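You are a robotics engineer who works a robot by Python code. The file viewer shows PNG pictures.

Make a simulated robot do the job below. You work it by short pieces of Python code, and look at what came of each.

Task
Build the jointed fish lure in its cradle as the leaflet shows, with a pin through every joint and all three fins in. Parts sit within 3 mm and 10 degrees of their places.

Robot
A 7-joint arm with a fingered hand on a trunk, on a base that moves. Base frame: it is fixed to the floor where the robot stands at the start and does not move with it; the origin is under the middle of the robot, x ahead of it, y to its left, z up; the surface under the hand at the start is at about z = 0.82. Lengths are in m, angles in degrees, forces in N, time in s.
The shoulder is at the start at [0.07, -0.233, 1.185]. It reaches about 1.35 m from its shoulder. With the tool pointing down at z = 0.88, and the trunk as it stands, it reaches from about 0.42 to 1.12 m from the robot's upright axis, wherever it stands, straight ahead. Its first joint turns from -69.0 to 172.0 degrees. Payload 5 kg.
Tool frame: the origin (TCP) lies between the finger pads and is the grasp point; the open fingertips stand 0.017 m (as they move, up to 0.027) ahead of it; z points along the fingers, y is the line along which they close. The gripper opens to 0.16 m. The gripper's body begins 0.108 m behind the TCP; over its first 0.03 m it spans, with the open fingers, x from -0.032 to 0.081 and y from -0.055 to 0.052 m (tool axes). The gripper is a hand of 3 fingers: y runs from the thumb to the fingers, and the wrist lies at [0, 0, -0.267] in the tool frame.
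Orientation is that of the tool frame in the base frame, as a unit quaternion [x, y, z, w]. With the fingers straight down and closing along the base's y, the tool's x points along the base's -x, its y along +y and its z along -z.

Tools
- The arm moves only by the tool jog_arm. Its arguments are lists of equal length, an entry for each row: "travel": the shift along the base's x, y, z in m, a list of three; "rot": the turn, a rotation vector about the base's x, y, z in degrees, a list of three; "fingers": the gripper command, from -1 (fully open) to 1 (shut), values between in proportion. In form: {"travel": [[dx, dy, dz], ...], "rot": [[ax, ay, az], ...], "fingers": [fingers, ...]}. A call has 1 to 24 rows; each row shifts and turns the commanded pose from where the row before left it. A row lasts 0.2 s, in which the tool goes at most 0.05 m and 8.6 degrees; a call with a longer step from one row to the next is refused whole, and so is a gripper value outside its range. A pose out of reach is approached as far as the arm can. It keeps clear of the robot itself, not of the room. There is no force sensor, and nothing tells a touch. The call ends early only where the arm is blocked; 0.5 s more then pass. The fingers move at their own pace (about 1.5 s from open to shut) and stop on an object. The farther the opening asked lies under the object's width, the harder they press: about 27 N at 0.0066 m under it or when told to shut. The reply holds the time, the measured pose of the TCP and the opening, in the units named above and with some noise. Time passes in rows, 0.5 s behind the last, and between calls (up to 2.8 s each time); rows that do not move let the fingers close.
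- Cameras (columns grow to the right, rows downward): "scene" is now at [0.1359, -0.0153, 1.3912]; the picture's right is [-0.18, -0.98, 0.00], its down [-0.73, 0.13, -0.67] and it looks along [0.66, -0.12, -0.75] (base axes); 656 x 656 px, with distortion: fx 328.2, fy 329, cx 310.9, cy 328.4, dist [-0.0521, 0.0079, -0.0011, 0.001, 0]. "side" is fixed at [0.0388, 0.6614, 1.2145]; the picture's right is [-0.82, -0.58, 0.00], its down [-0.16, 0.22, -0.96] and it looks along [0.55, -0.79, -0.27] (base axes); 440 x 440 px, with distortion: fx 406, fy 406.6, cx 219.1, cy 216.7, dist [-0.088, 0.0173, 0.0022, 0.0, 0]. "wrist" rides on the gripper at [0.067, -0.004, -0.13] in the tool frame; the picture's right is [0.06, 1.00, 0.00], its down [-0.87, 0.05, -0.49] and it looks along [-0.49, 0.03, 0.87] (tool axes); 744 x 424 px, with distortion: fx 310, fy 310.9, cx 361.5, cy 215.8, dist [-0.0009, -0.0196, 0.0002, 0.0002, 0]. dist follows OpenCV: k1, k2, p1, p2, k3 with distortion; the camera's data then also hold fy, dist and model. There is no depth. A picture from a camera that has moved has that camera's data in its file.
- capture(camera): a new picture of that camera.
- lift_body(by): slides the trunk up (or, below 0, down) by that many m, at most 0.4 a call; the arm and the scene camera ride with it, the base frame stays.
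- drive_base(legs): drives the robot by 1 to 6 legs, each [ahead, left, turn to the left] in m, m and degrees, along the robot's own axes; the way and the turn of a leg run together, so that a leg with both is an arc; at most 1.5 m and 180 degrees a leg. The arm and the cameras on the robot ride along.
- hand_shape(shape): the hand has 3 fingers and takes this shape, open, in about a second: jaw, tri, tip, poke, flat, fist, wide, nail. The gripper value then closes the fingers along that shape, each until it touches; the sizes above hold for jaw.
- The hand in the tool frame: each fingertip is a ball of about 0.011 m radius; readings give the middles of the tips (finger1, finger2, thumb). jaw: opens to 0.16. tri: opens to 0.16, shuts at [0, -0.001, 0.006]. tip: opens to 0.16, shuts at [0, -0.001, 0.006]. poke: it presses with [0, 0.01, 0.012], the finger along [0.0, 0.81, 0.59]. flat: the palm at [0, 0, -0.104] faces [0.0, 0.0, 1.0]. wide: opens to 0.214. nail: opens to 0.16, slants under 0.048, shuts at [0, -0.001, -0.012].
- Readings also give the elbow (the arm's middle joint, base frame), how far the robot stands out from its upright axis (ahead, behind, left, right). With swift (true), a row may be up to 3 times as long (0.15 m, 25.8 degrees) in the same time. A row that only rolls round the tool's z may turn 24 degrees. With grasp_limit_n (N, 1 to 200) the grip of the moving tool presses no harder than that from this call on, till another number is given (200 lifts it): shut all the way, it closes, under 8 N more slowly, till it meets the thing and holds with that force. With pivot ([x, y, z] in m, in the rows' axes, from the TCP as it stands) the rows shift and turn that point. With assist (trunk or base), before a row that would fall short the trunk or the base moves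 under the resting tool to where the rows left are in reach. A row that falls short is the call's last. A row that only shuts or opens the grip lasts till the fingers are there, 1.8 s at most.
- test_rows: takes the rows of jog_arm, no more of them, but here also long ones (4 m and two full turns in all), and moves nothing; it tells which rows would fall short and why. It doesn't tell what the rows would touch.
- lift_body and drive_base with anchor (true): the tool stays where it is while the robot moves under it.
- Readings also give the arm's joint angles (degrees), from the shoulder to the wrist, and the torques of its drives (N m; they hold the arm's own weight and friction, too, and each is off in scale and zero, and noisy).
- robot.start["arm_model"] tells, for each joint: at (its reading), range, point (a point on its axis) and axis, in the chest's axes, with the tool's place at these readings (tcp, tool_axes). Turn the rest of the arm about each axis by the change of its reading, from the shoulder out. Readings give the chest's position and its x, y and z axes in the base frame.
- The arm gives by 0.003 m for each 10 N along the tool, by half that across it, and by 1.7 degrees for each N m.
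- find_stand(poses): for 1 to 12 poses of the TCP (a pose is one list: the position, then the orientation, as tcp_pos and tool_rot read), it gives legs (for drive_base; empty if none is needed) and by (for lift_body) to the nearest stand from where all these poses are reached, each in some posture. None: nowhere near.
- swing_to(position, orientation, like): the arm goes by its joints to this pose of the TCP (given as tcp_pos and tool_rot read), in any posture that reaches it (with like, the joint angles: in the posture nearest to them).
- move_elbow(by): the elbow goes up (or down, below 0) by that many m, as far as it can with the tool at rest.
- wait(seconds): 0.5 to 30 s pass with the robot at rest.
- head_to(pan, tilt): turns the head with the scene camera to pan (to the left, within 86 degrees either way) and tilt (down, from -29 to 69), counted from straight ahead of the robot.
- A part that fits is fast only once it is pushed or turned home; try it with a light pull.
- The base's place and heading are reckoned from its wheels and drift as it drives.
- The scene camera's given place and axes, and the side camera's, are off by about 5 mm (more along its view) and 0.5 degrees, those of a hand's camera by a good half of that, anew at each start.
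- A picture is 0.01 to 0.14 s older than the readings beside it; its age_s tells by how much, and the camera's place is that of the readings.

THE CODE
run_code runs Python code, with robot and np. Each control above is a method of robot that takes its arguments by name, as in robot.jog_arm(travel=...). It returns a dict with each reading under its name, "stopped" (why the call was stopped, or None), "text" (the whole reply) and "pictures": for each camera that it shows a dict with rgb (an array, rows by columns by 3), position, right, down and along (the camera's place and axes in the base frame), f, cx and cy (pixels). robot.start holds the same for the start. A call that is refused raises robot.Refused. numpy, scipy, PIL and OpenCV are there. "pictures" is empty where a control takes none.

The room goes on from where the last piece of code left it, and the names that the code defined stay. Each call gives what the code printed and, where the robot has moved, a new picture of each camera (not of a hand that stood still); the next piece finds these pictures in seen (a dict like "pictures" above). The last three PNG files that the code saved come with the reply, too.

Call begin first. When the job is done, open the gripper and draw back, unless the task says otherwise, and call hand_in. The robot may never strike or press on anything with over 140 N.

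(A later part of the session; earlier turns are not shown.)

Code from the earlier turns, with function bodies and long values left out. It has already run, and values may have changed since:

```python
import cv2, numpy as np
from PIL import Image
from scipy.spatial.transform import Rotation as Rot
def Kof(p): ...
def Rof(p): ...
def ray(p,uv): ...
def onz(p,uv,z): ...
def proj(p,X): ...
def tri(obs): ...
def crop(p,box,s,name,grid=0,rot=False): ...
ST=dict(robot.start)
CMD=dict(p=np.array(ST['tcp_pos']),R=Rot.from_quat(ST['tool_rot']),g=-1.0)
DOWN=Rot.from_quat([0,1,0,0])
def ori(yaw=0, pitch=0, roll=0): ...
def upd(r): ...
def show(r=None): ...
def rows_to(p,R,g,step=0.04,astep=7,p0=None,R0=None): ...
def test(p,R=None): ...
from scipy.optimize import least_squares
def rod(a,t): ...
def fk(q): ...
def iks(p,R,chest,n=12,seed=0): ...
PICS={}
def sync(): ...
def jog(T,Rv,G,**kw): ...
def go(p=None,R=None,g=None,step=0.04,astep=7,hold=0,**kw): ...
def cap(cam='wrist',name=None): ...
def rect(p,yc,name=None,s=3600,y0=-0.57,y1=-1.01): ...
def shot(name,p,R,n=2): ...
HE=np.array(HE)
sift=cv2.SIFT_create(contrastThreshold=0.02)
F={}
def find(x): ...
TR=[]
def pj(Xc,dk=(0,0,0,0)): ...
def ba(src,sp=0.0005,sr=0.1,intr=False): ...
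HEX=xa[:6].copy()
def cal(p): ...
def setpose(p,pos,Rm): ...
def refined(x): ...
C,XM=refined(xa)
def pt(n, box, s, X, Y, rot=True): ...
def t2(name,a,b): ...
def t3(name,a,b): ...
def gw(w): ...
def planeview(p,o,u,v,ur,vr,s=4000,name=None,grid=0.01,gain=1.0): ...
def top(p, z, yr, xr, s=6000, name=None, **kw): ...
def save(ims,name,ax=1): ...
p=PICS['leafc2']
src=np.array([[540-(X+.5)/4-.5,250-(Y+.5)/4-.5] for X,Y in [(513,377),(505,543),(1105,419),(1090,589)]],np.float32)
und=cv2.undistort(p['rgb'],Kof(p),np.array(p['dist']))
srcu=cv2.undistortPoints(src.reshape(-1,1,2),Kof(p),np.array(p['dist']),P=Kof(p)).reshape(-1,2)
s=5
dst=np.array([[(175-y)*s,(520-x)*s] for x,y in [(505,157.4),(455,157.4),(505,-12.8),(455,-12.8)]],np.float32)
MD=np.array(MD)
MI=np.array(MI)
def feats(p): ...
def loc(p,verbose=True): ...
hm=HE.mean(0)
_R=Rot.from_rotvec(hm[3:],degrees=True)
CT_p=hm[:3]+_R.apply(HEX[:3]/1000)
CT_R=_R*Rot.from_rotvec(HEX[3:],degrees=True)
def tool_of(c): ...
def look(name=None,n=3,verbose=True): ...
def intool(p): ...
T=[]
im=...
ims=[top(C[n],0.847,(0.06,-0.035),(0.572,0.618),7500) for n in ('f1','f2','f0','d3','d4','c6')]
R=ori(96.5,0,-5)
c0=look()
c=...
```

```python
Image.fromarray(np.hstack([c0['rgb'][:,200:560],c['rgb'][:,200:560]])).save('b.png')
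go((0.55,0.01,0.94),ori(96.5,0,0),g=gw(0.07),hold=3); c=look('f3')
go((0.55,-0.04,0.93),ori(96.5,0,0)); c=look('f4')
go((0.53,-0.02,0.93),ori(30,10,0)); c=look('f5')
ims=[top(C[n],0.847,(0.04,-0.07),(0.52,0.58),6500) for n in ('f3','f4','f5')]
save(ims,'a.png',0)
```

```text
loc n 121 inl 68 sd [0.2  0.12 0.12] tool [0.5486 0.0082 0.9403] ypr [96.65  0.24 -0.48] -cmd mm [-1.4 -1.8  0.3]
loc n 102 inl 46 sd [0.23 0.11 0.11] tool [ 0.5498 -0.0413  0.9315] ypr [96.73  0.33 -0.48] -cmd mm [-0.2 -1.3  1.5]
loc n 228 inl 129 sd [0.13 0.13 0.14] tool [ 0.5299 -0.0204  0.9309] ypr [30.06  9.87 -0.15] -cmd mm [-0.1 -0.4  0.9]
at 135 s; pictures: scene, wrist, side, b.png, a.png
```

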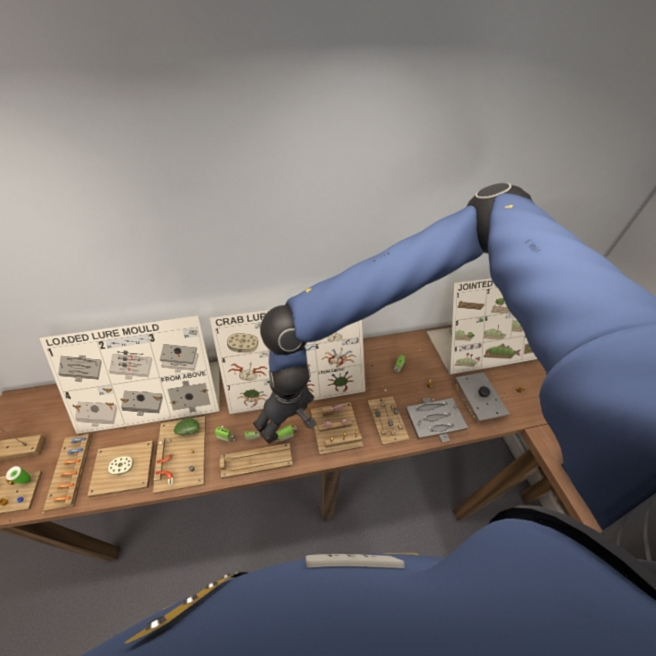

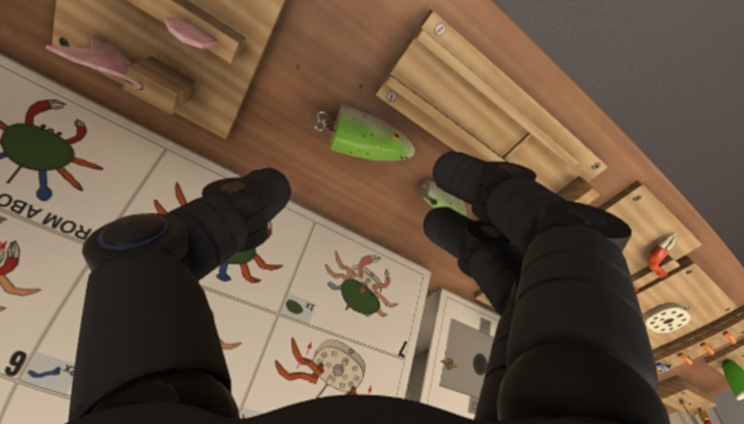

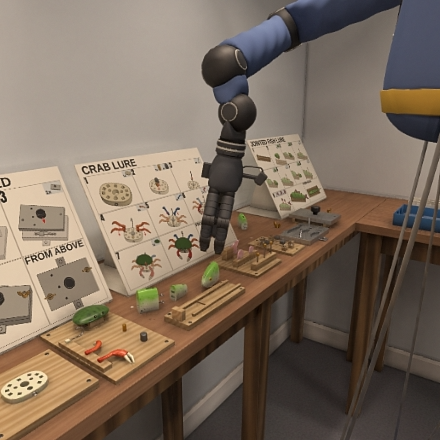

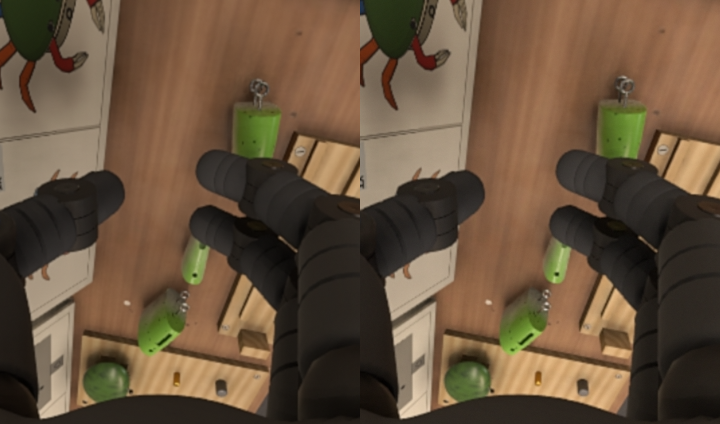

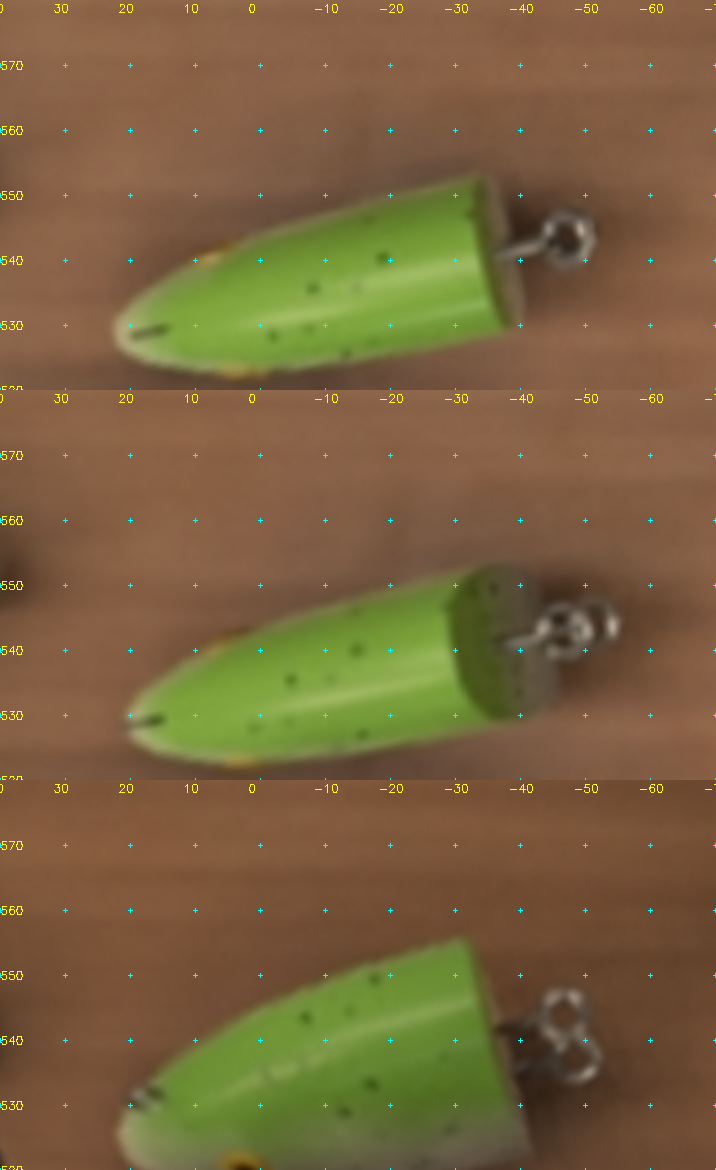

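```python
def axis(yaw): return np.array([-np.sin(np.radians(yaw)),np.cos(np.radians(yaw)),0.])
def servo(p,R,n=2,tol=0.0005,name=None,verbose=True):
    for i in range(n+1):
        c=look(name,n=2,verbose=False);e=np.array(p)-c['T'];er=R*c['TR'].inv()
        if verbose: print(' servo err mm',(e*1000).round(2),'deg',er.as_rotvec(degrees=True).round(2))
        if np.abs(e).max()<tol or i==n: return c
        go(CMD['p']+0.8*e,Rot.from_rotvec(0.7*er.as_rotvec())*CMD['R'],hold=1)
HEAD=dict(o=np.array([0.5433,-0.0468,0.82]),yaw=12.6)
Rg=ori(90+HEAD['yaw'],0,2)
pg=HEAD['o']+axis(HEAD['yaw'])*0.030+[0,0,0.0335]+Rg.apply([0,0.0005,0]);print(pg)
go(pg+[0,0,0.07],Rg,g=gw(0.036));go(g=gw(0.035),hold=2);print(ST['grip_width'],ST['fingertips'])
go(pg+[0,0,0.035],step=0.02);c=servo(pg+[0,0,0.035],Rg,1,name='h0')
save([top(c,0.847,(0.04,-0.07),(0.50,0.58),6500)],'a.png',0)
print([ (c['T']+c['TR'].apply(t)).round(4) for t in ST['fingertips']])
```

```text
[ 0.5363 -0.0176  0.8535]
0.0347 [[0.0148, 0.0275, 0.0065], [-0.0152, 0.0287, 0.0061], [0.0001, -0.0293, 0.0054]]
 servo err mm [ 1.57  1.93 -1.83] deg [-0.46  0.   -0.19]
 servo err mm [-0.12  0.21  0.91] deg [-0.06 -0.17 -0.16]
[array([ 0.5126, -0.0384,  0.8821]), array([ 0.5048, -0.0094,  0.8826]), array([ 0.5648, -0.0115,  0.8811])]
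at 140 s; pictures: scene, wrist, side, a.png
```

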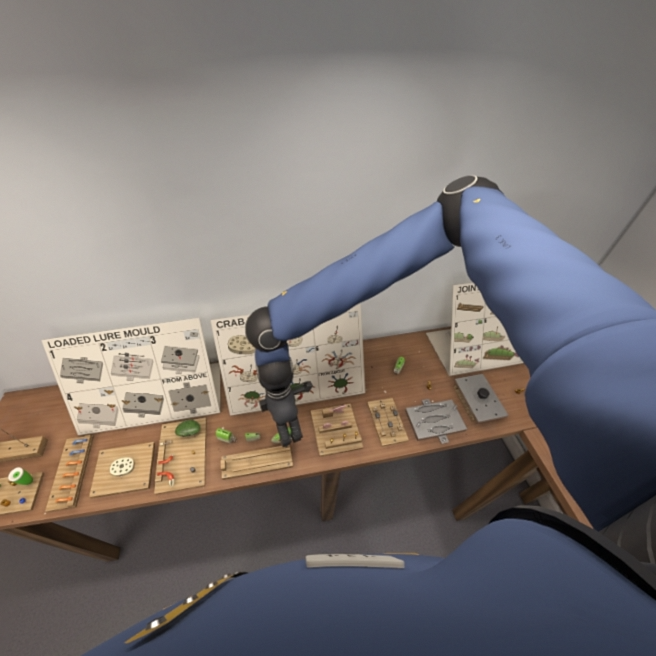

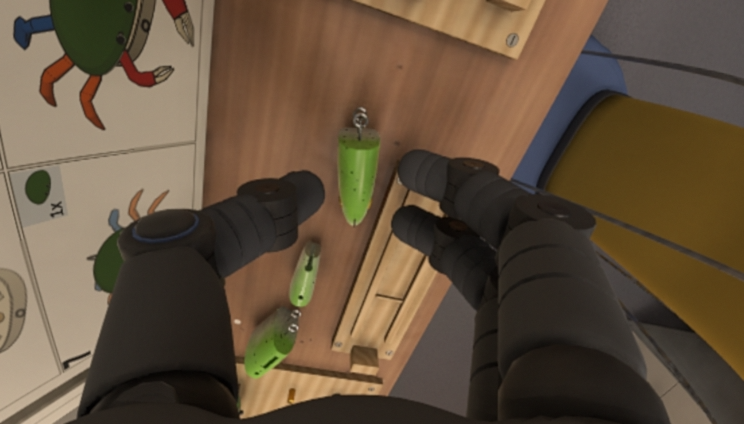

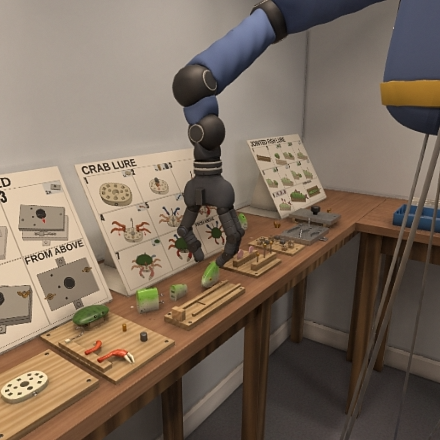

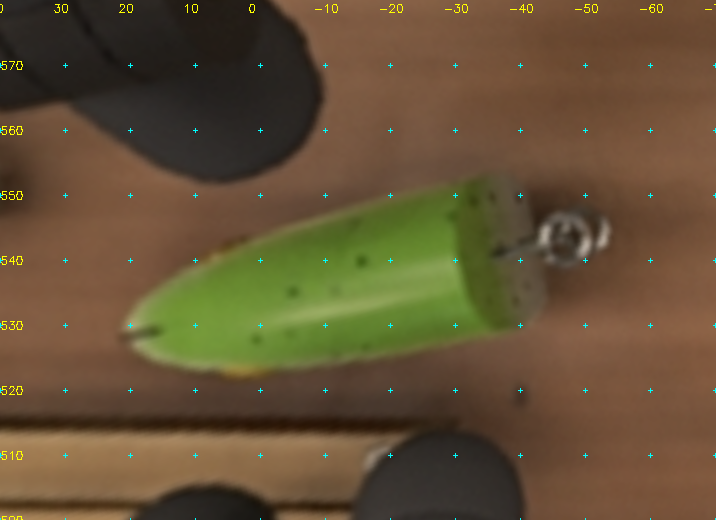

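```python
go(CMD['p']+[0,0,-0.034],step=0.008,hold=1);c=servo(pg,Rg,1,tol=0.0008,name='h1')
go(g=gw(0.027),hold=1,grasp_limit_n=8);print(ST['grip_width'],ST['fingertips'])
go(g=gw(0.012),hold=3,grasp_limit_n=8);print(ST['grip_width'],ST['fingertips'])
c=look('h2')
save([top(C[n],0.847,(0.04,-0.07),(0.51,0.57),7500) for n in ('h1','h2')],'a.png',0)
```

```text
servo err mm [-1.26 -0.11  0.09] deg [-0.07 -0.08 -0.13]
 servo err mm [-0.28 -0.71 -0.01] deg [ 0.02 -0.01 -0.12]
0.0282 [[0.0147, 0.0248, 0.0058], [-0.0149, 0.0244, 0.0058], [-0.0001, -0.0251, 0.0045]]
0.0191 [[0.015, 0.0203, 0.0066], [-0.0148, 0.0185, 0.0063], [0.0, -0.0208, 0.0047]]
loc n 39 inl 22 sd [0.2  0.16 0.19] tool [ 0.5363 -0.0166  0.8537] ypr [102.73   0.04   2.07] -cmd mm [-0.2 -0.4  0.6]
at 145 s; pictures: scene, wrist, side, a.png
```

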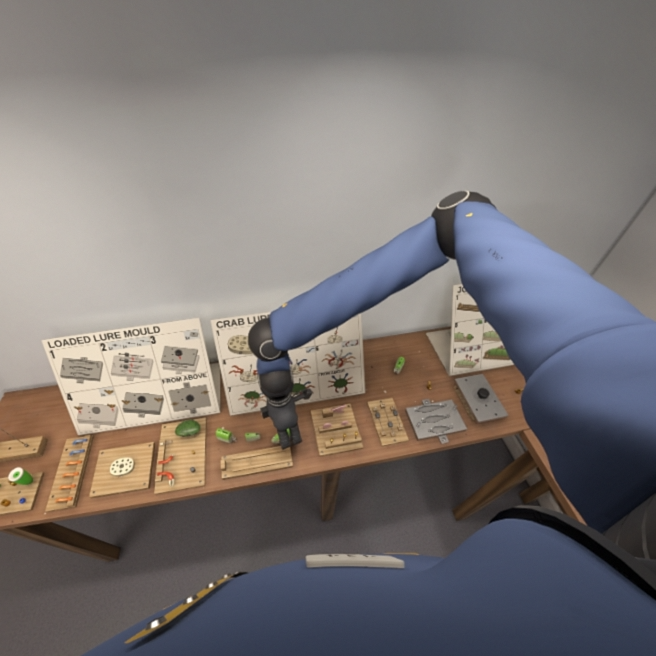

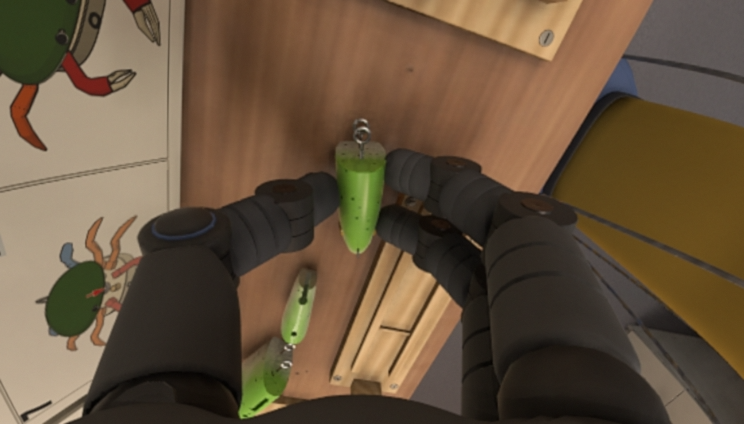

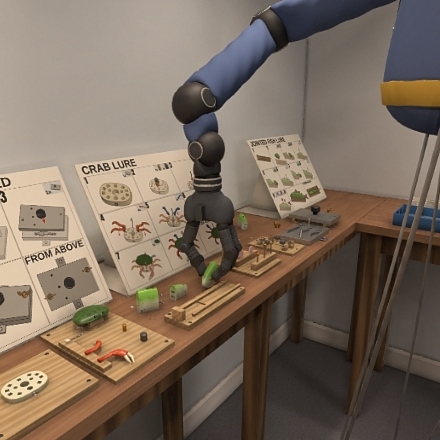

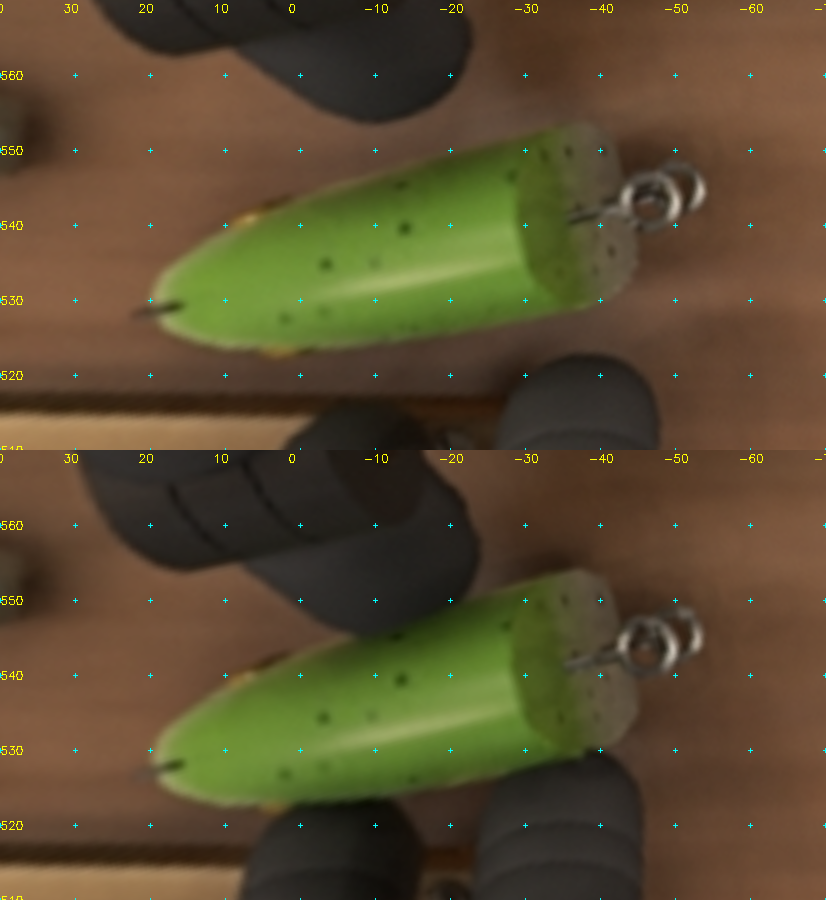

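```python
def Rz(a): return Rot.from_euler('z',a,degrees=True)
HELD={}
def hold(c,o,Ro):
    HELD['p']=c['TR'].inv().apply(np.array(o)-c['T']);HELD['R']=c['TR'].inv()*Ro
def objpose(c): return c['T']+c['TR'].apply(HELD['p']),c['TR']*HELD['R']
def tool_for(o,Ro):
    Rt=Ro*HELD['R'].inv();return np.array(o)-Rt.apply(HELD['p']),Rt
def objview(c,h,ar,lr=(0.02,-0.02),s=8000,**kw):
    o,Ro=objpose(c);return planeview(c,o+Ro.apply([0,0,h]),Ro.apply([0,1,0]),Ro.apply([1,0,0]),ar,lr,s,**kw)
def cx(y): return 0.47954+0.0043*y
CYAW=-0.25;ZC=0.832
hold(C['h2'],(0.5440,-0.0461,0.82),Rz(14.2))
go(CMD['p']+[0,0,0.01],step=0.004);go(CMD['p']+[0,0,0.05],step=0.015);c=look('h3')
p,R=tool_for((cx(0.08),0.0804,ZC+0.045),Rz(CYAW));print(p)
go(p,R,step=0.02);p,R=tool_for((cx(0.08),0.078,ZC+0.012),Rz(CYAW));go(p,R,step=0.01,hold=1);c=servo(p,R,2,name='h4')
save([objview(C[n],0.027,(0.08,-0.02)) for n in ('h2','h3','h4')],'a.png',0)
top(c,0.837,(0.175,0.0),(0.445,0.515),7000,'b.png');print(ST['fingertips'])
```

```text
loc n 110 inl 60 sd [0.15 0.12 0.14] tool [ 0.5362 -0.0183  0.9153] ypr [102.75   0.12   2.08] -cmd mm [-0.3 -2.1  2.1]
[0.4798 0.1109 0.9107]
 servo err mm [-0.67  0.78 -1.75] deg [-0.12 -0.03 -0.23]
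 servo err mm [ 0.08  0.34 -0.79] deg [-0.05 -0.07 -0.24]
 servo err mm [-0.1   0.01  0.52] deg [-0.09  0.39  0.29]
[[0.015, 0.0203, 0.0066], [-0.0148, 0.0185, 0.0063], [0.0, -0.0208, 0.0047]]
at 151 s; pictures: scene, wrist, side, a.png, b.png
```

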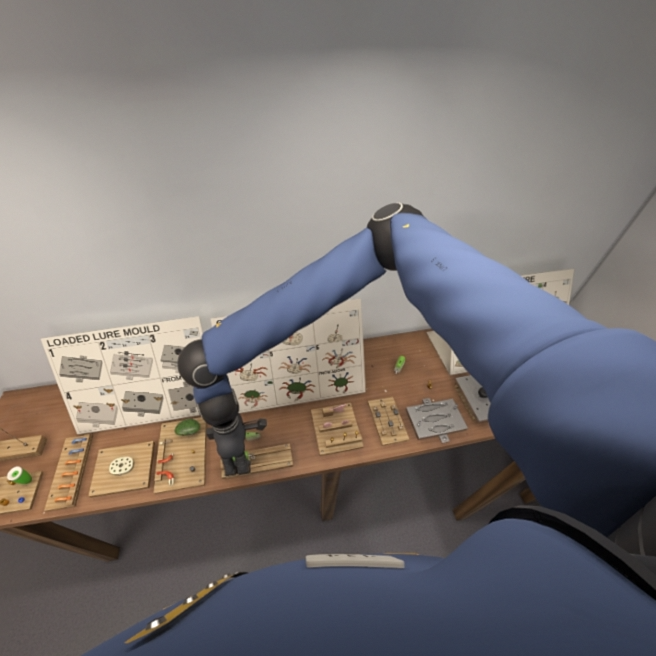

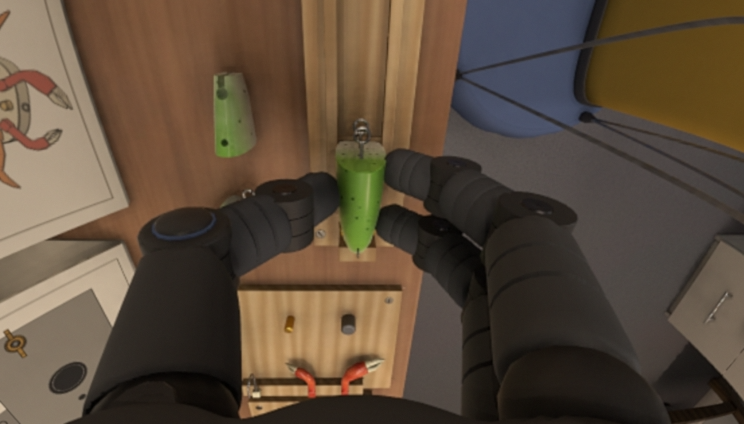

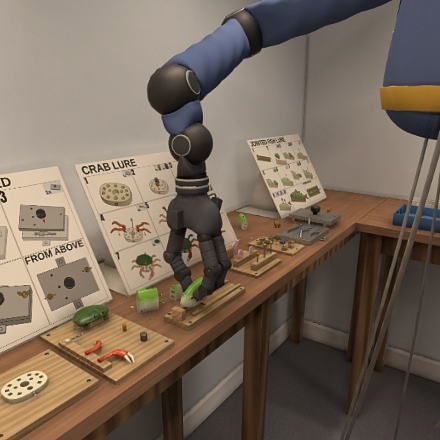

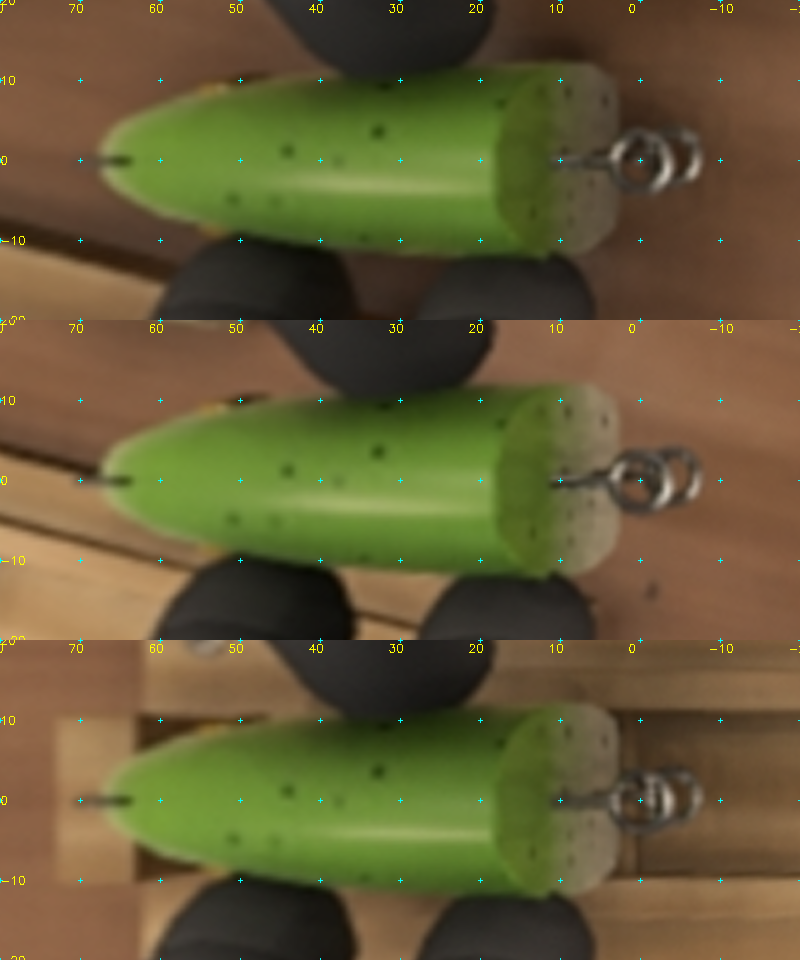

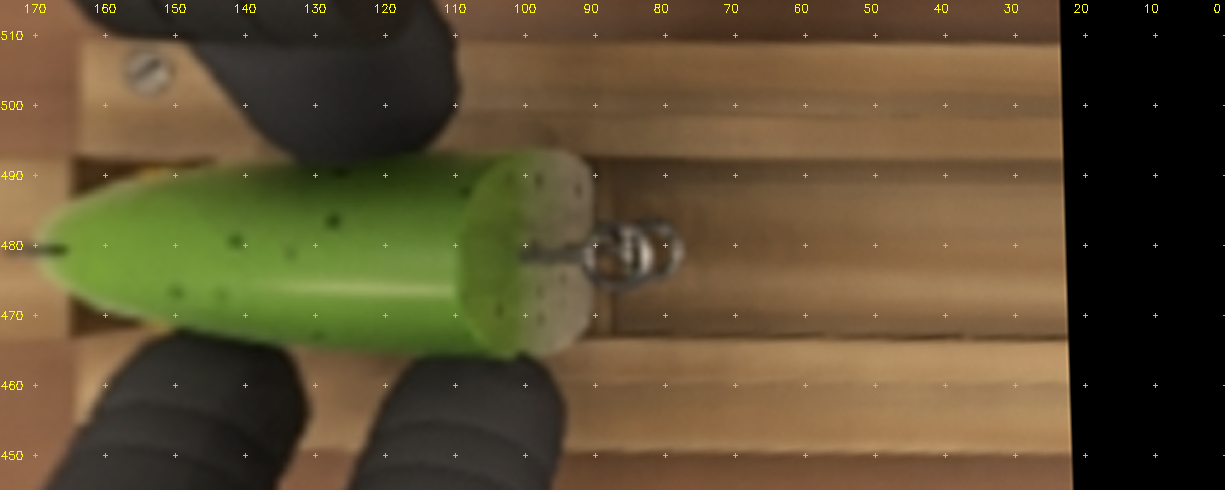

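```python
def goo(o,Ro,step=0.004,n=1,name=None,tol=0.0004,c=None):
    # move the held part to a true pose, keeping the present command offset
    p,R=tool_for(o,Ro);c=c or look(n=2,verbose=False)
    go(CMD['p']+p-c['T'],Rot.from_rotvec(0.7*(R*c['TR'].inv()).as_rotvec())*CMD['R'],step=step,hold=1)
    c=servo(p,R,n,tol=tol,name=name);o2,R2=objpose(c);print('part at',(o2*1000).round(1),R2.as_euler('ZYX',degrees=True).round(2));return c
c=goo((cx(0.08),0.0807,ZC+0.011),Rz(CYAW),n=0)
c=goo((cx(0.08),0.0807,ZC+0.0035),Rz(CYAW),step=0.003,n=2,name='h5')
save([top(c,0.8355,(0.175,0.05),(0.455,0.505),10000),objview(c,0.027,(0.09,-0.035),s=10000)[:,:1250]],'a.png',0)
```

```text
servo err mm [ 0.62 -0.63 -0.75] deg [-0.11 -0.14 -0.18]
part at [479.3  81.4 843.7] [-0.07  0.14  0.11]
 servo err mm [ 0.18  0.1  -0.61] deg [-0.17  0.29  0.27]
 servo err mm [-0.01 -0.38 -0.6 ] deg [ 0.23  0.13 -0.18]
 servo err mm [-0.13  0.81  0.41] deg [ 0.2  -0.19  0.04]
part at [479.9  79.8 835.2] [-0.29  0.19 -0.2 ]
at 154 s; pictures: scene, wrist, side, a.png
```

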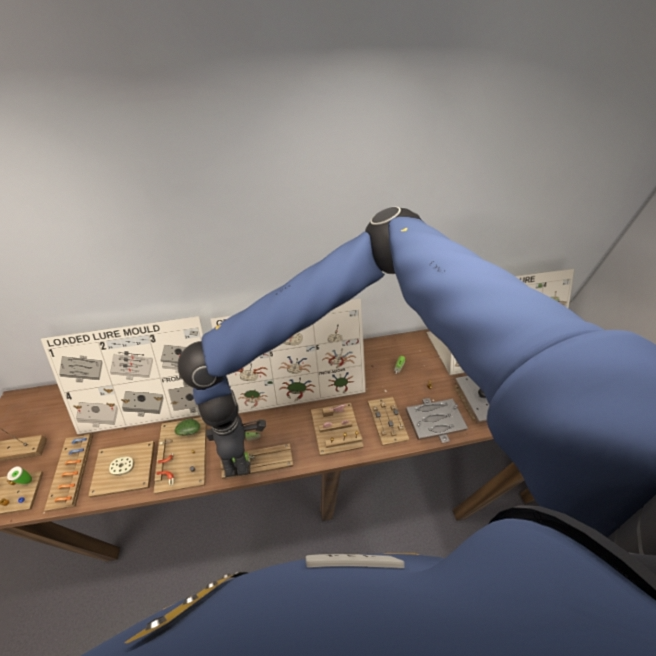

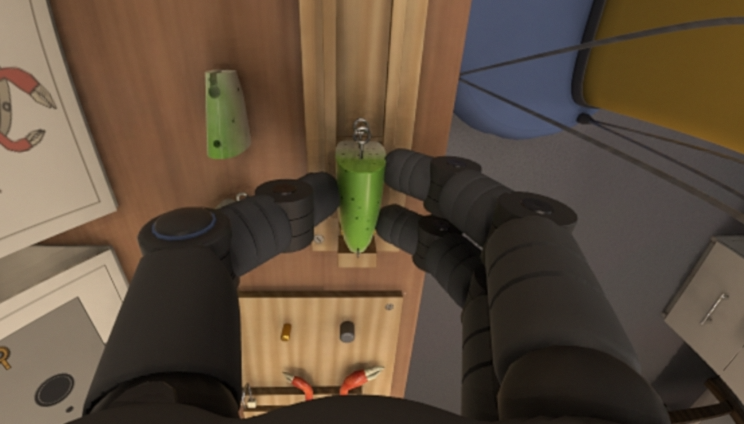

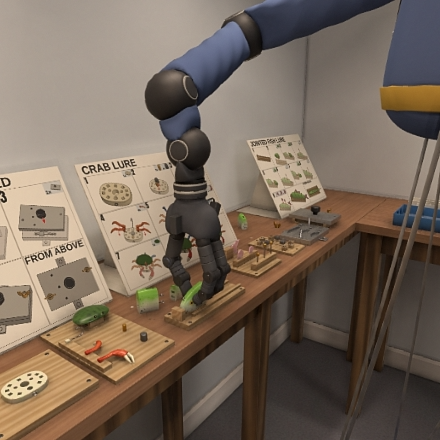

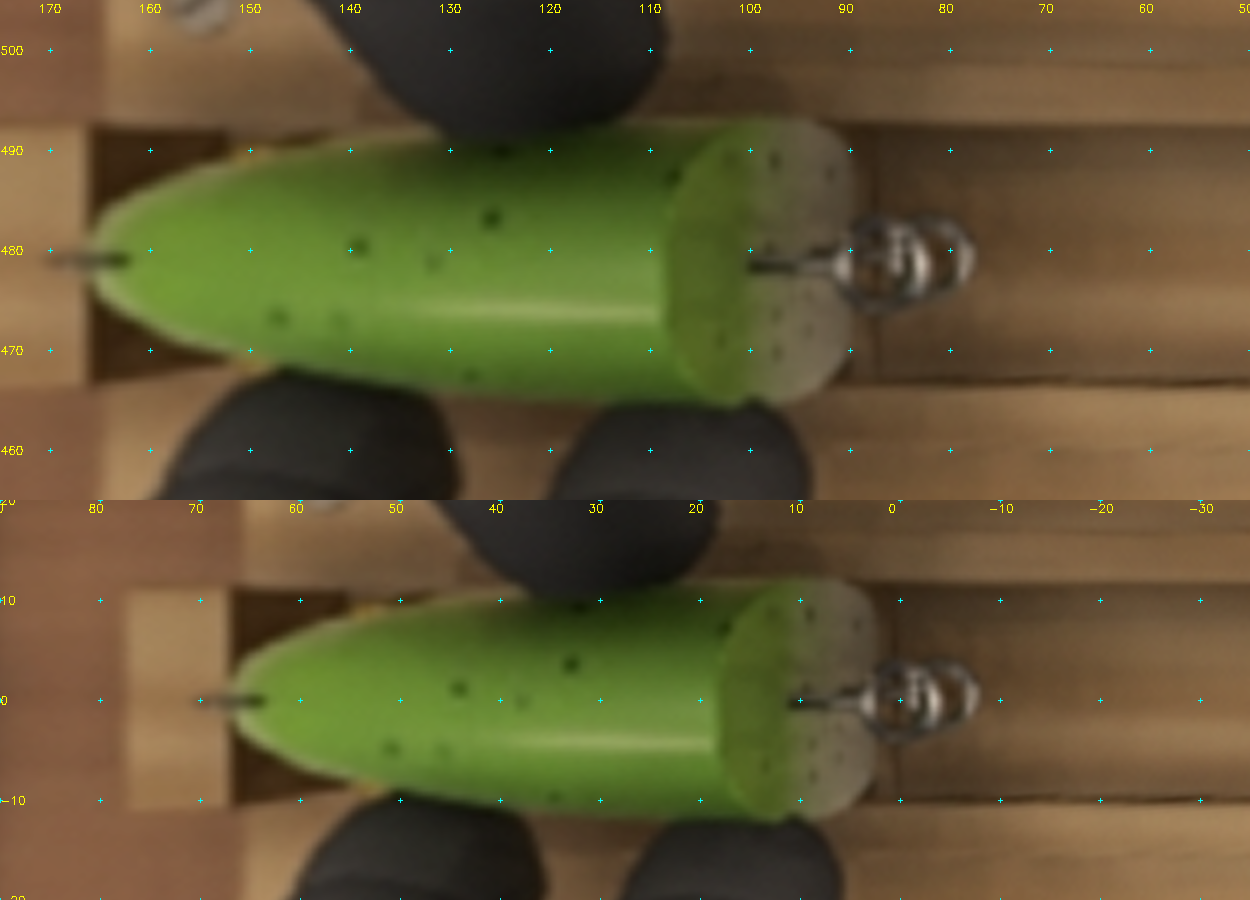

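```python
def rep(c):
    o2,R2=objpose(c);print('part at',(o2*1000).round(1),R2.as_euler('ZYX',degrees=True).round(2),'tool-cmd',((c['T']-CMD['p'])*1000).round(1),'tq',ST['joint torques'])
go(CMD['p']+[0,0.0011,0],hold=1);c=look('h6',verbose=False);rep(c)
for i in range(3):
    go(CMD['p']+[0,0,-0.0012],hold=1);c=look('h7',verbose=False);rep(c)
save([top(C['h6'],0.8355,(0.175,0.05),(0.455,0.505),10000),top(c,0.832,(0.175,0.05),(0.455,0.505),10000),objview(c,0.027,(0.09,-0.035),s=10000)[:,:1250]],'a.png',0)
```

```text
part at [480.7  81.3 835. ] [-0.22  0.21 -0.15] tool-cmd [ 0.8 -0.4  2.7] tq [47.13, -5.96, 4.33, 9.9, 0.3, 0.74, -0.14]
part at [480.5  80.4 833.9] [-0.22  0.19 -0.1 ] tool-cmd [ 0.6 -1.4  2.8] tq [47.92, -6.09, 6.13, 11.54, 0.4, 0.59, -0.02]
part at [480.7  80.7 832.7] [-0.26  0.23 -0.14] tool-cmd [ 0.8 -1.   2.8] tq [47.76, -6.5, 5.77, 11.12, 0.54, 0.43, 0.03]
part at [480.9  81.  832.3] [-0.25  0.21 -0.11] tool-cmd [ 1.  -0.8  3.6] tq [46.58, -6.6, 4.96, 10.56, 0.59, 0.51, 0.12]
at 156 s; pictures: scene, wrist, side, a.png
```

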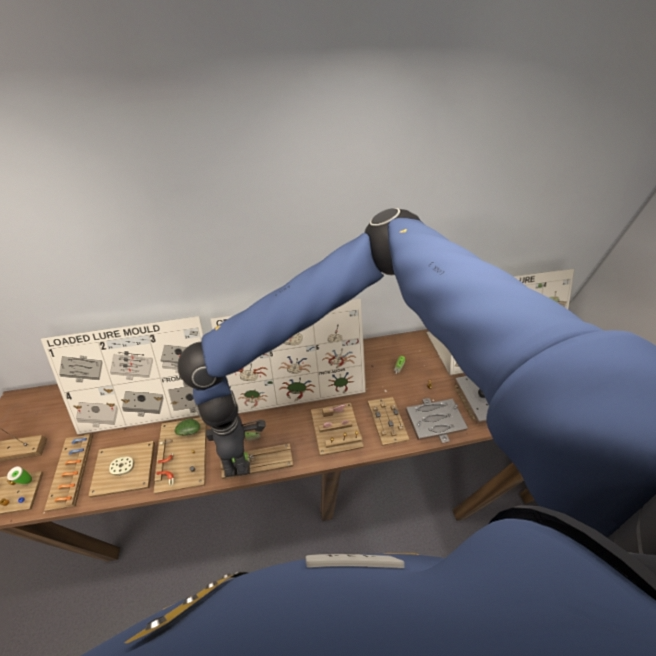

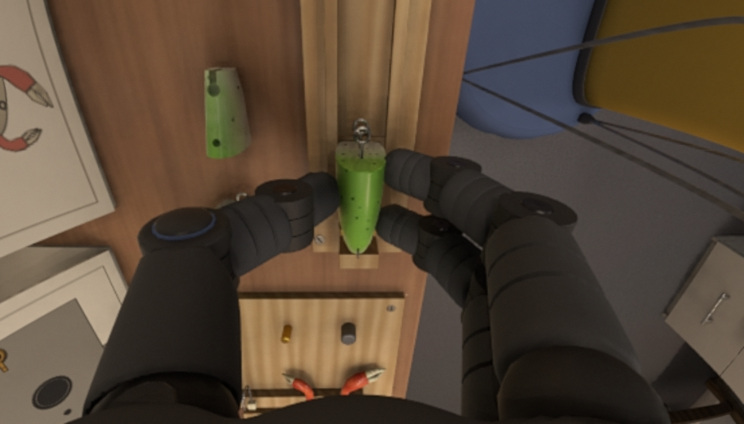

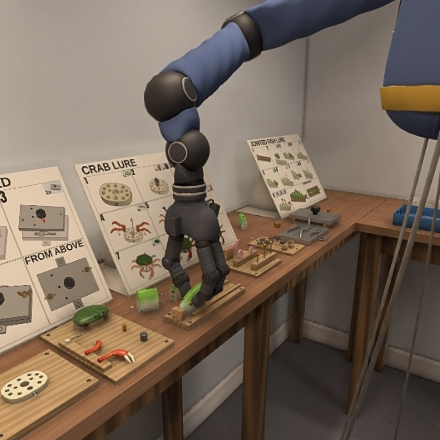

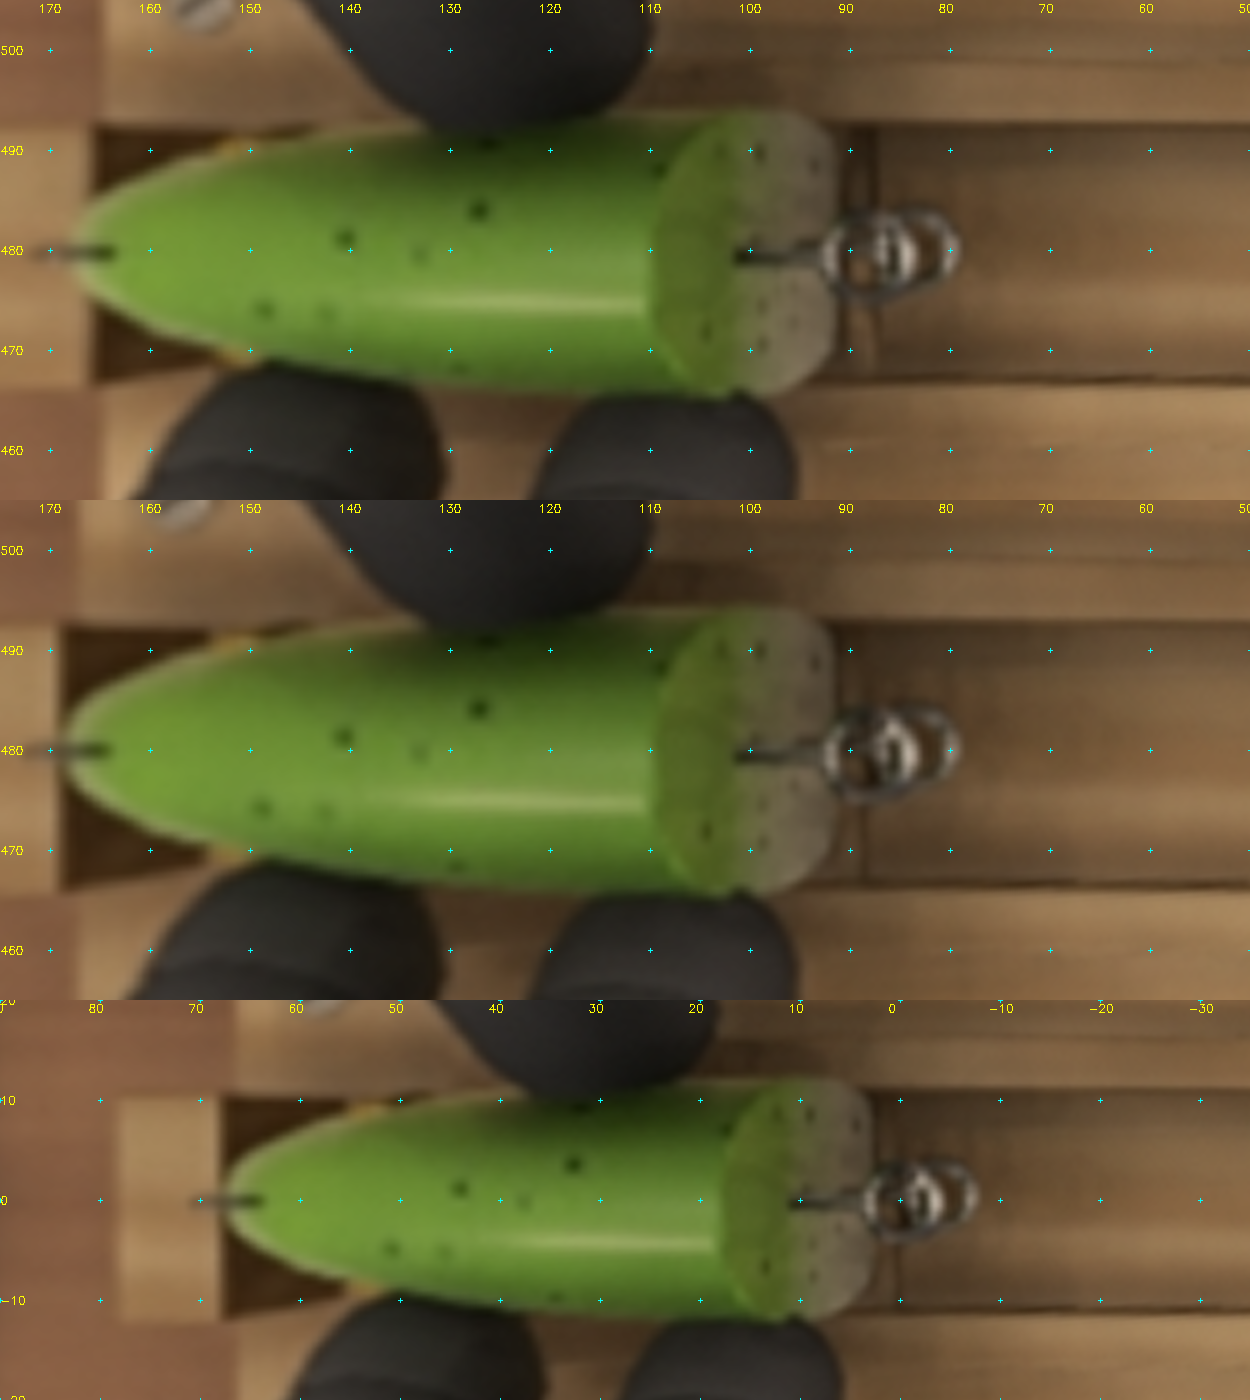

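```python
for i in range(3):
    o,_=objpose(c);e=cx(0.08)-o[0]
    if abs(e)<0.0003: break
    go(CMD['p']+[e*0.9,0,0],hold=1);c=look('h8',verbose=False);rep(c)
go(g=gw(0.028),hold=1);go(g=gw(0.04),hold=1);print(ST['grip_width'],ST['fingertips'])
c=look('h9')
go(CMD['p']+[0,0,0.04],step=0.01);go(g=gw(0.08));go((0.485,0.10,0.92),ori(90));c=look('h10')
save([top(C[n],0.859,(0.175,0.05),(0.455,0.505),10000) for n in ('h9','h10')],'a.png',0)
```

```text
part at [480.2  81.3 832. ] [-0.32  0.07 -0.12] tool-cmd [ 1.2 -0.5  3.2] tq [46.1, -7.18, 4.82, 10.06, 0.77, 0.61, 0.03]
part at [479.6  80.9 832. ] [-0.25  0.09 -0.06] tool-cmd [ 0.8 -0.9  3.3] tq [43.72, -5.92, 4.8, 11.55, 0.42, 0.9, -0.16]
part at [479.6  80.8 832. ] [-0.25  0.09 -0.05] tool-cmd [ 0.5 -1.   3.3] tq [45.5, -5.35, 5.71, 10.67, 0.11, 0.89, -0.03]
0.0393 [[0.0154, 0.0309, 0.0056], [-0.0144, 0.0303, 0.0069], [-0.0003, -0.0317, 0.0048]]
loc n 36 inl 20 sd [0.28 0.22 0.19] tool [0.4794 0.1111 0.8649] ypr [88.27 -0.07  2.23] -cmd mm [ 0.3 -1.2  2.5]
loc n 151 inl 111 sd [0.19 0.18 0.15] tool [0.4843 0.0983 0.9237] ypr [90.38  0.43 -0.34] -cmd mm [-0.7 -1.7  3.7]
at 163 s; pictures: scene, wrist, side, a.png
```

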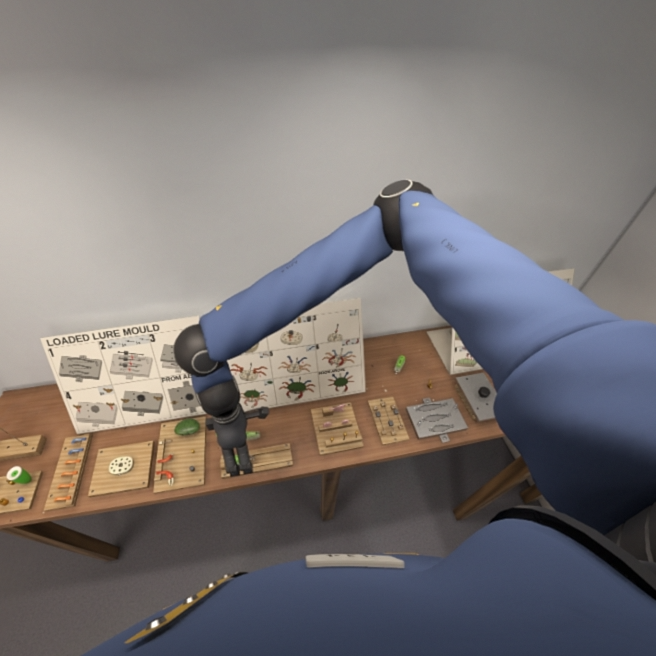

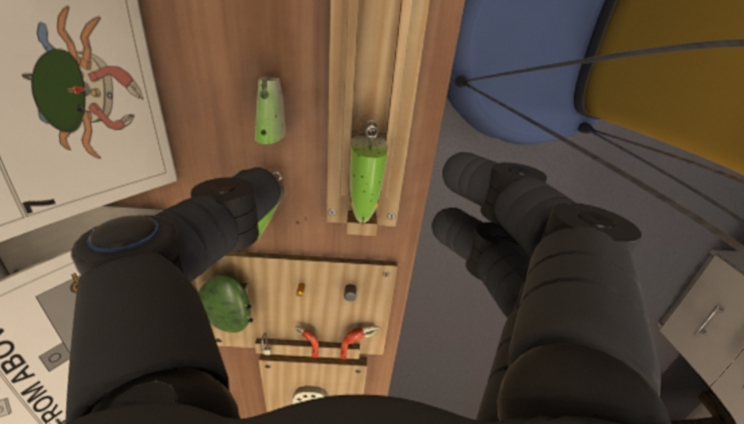

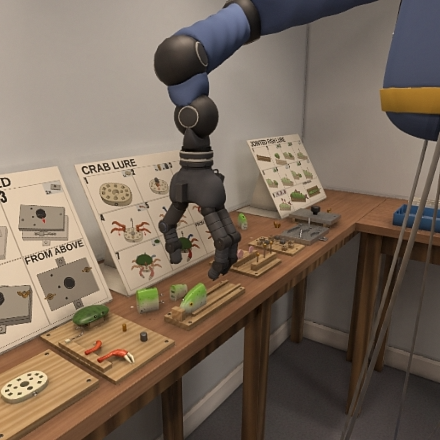

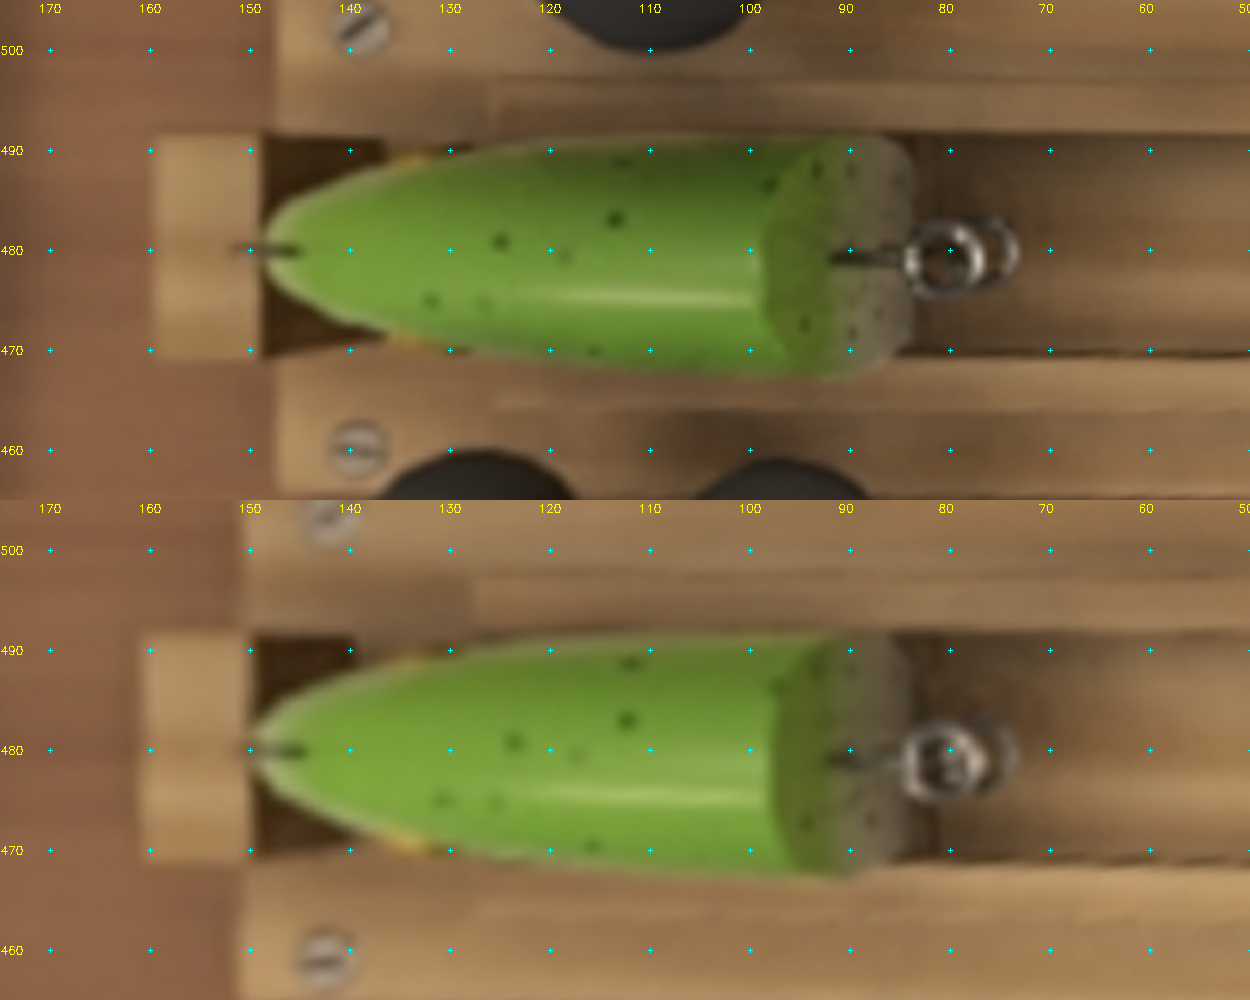

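```python
S2=dict(o=np.array([0.571,0.1652,0.82]),yaw=-29.2)
Rg=ori(90+S2['yaw'],0,2)
pg=S2['o']-axis(S2['yaw'])*0.012+[0,0,0.031]+Rg.apply([0,0.0003,0]);print(pg)
go(pg+[0,0,0.075],Rg,g=gw(0.036),step=0.02);go(g=gw(0.036),hold=2);print(ST['grip_width'],ST['fingertips'])
c=look('a0')
go(pg+[0,0,0.04],step=0.02,hold=1);c=servo(pg+[0,0,0.04],Rg,1,name='a1')
def frameview(c,o,yaw,h,ar=(0.02,-0.06),lr=(0.02,-0.02),s=8000,**kw):
    Ro=Rz(yaw);return planeview(c,np.array(o)+[0,0,h],Ro.apply([0,1,0]),Ro.apply([1,0,0]),ar,lr,s,**kw)
save([np.hstack([frameview(C[n],S2['o'],S2['yaw'],h) for h in (0.0455,0.0262)]) for n in ('a0','a1','d3')],'a.png',0)
```

```text
[0.5649 0.1549 0.851 ]
0.0369 [[0.015, 0.0276, 0.0072], [-0.0154, 0.0282, 0.0062], [-0.0001, -0.0302, 0.0058]]
loc n 120 inl 59 sd [0.22 0.15 0.13] tool [0.5666 0.156  0.9271] ypr [61.02  0.45  1.92] -cmd mm [1.7 1.1 1.1]
 servo err mm [-1.17  1.08 -0.88] deg [-0.3   0.18 -0.28]
 servo err mm [-0.27 -0.98 -1.33] deg [0.09 0.01 0.3 ]
at 167 s; pictures: scene, wrist, side, a.png
```

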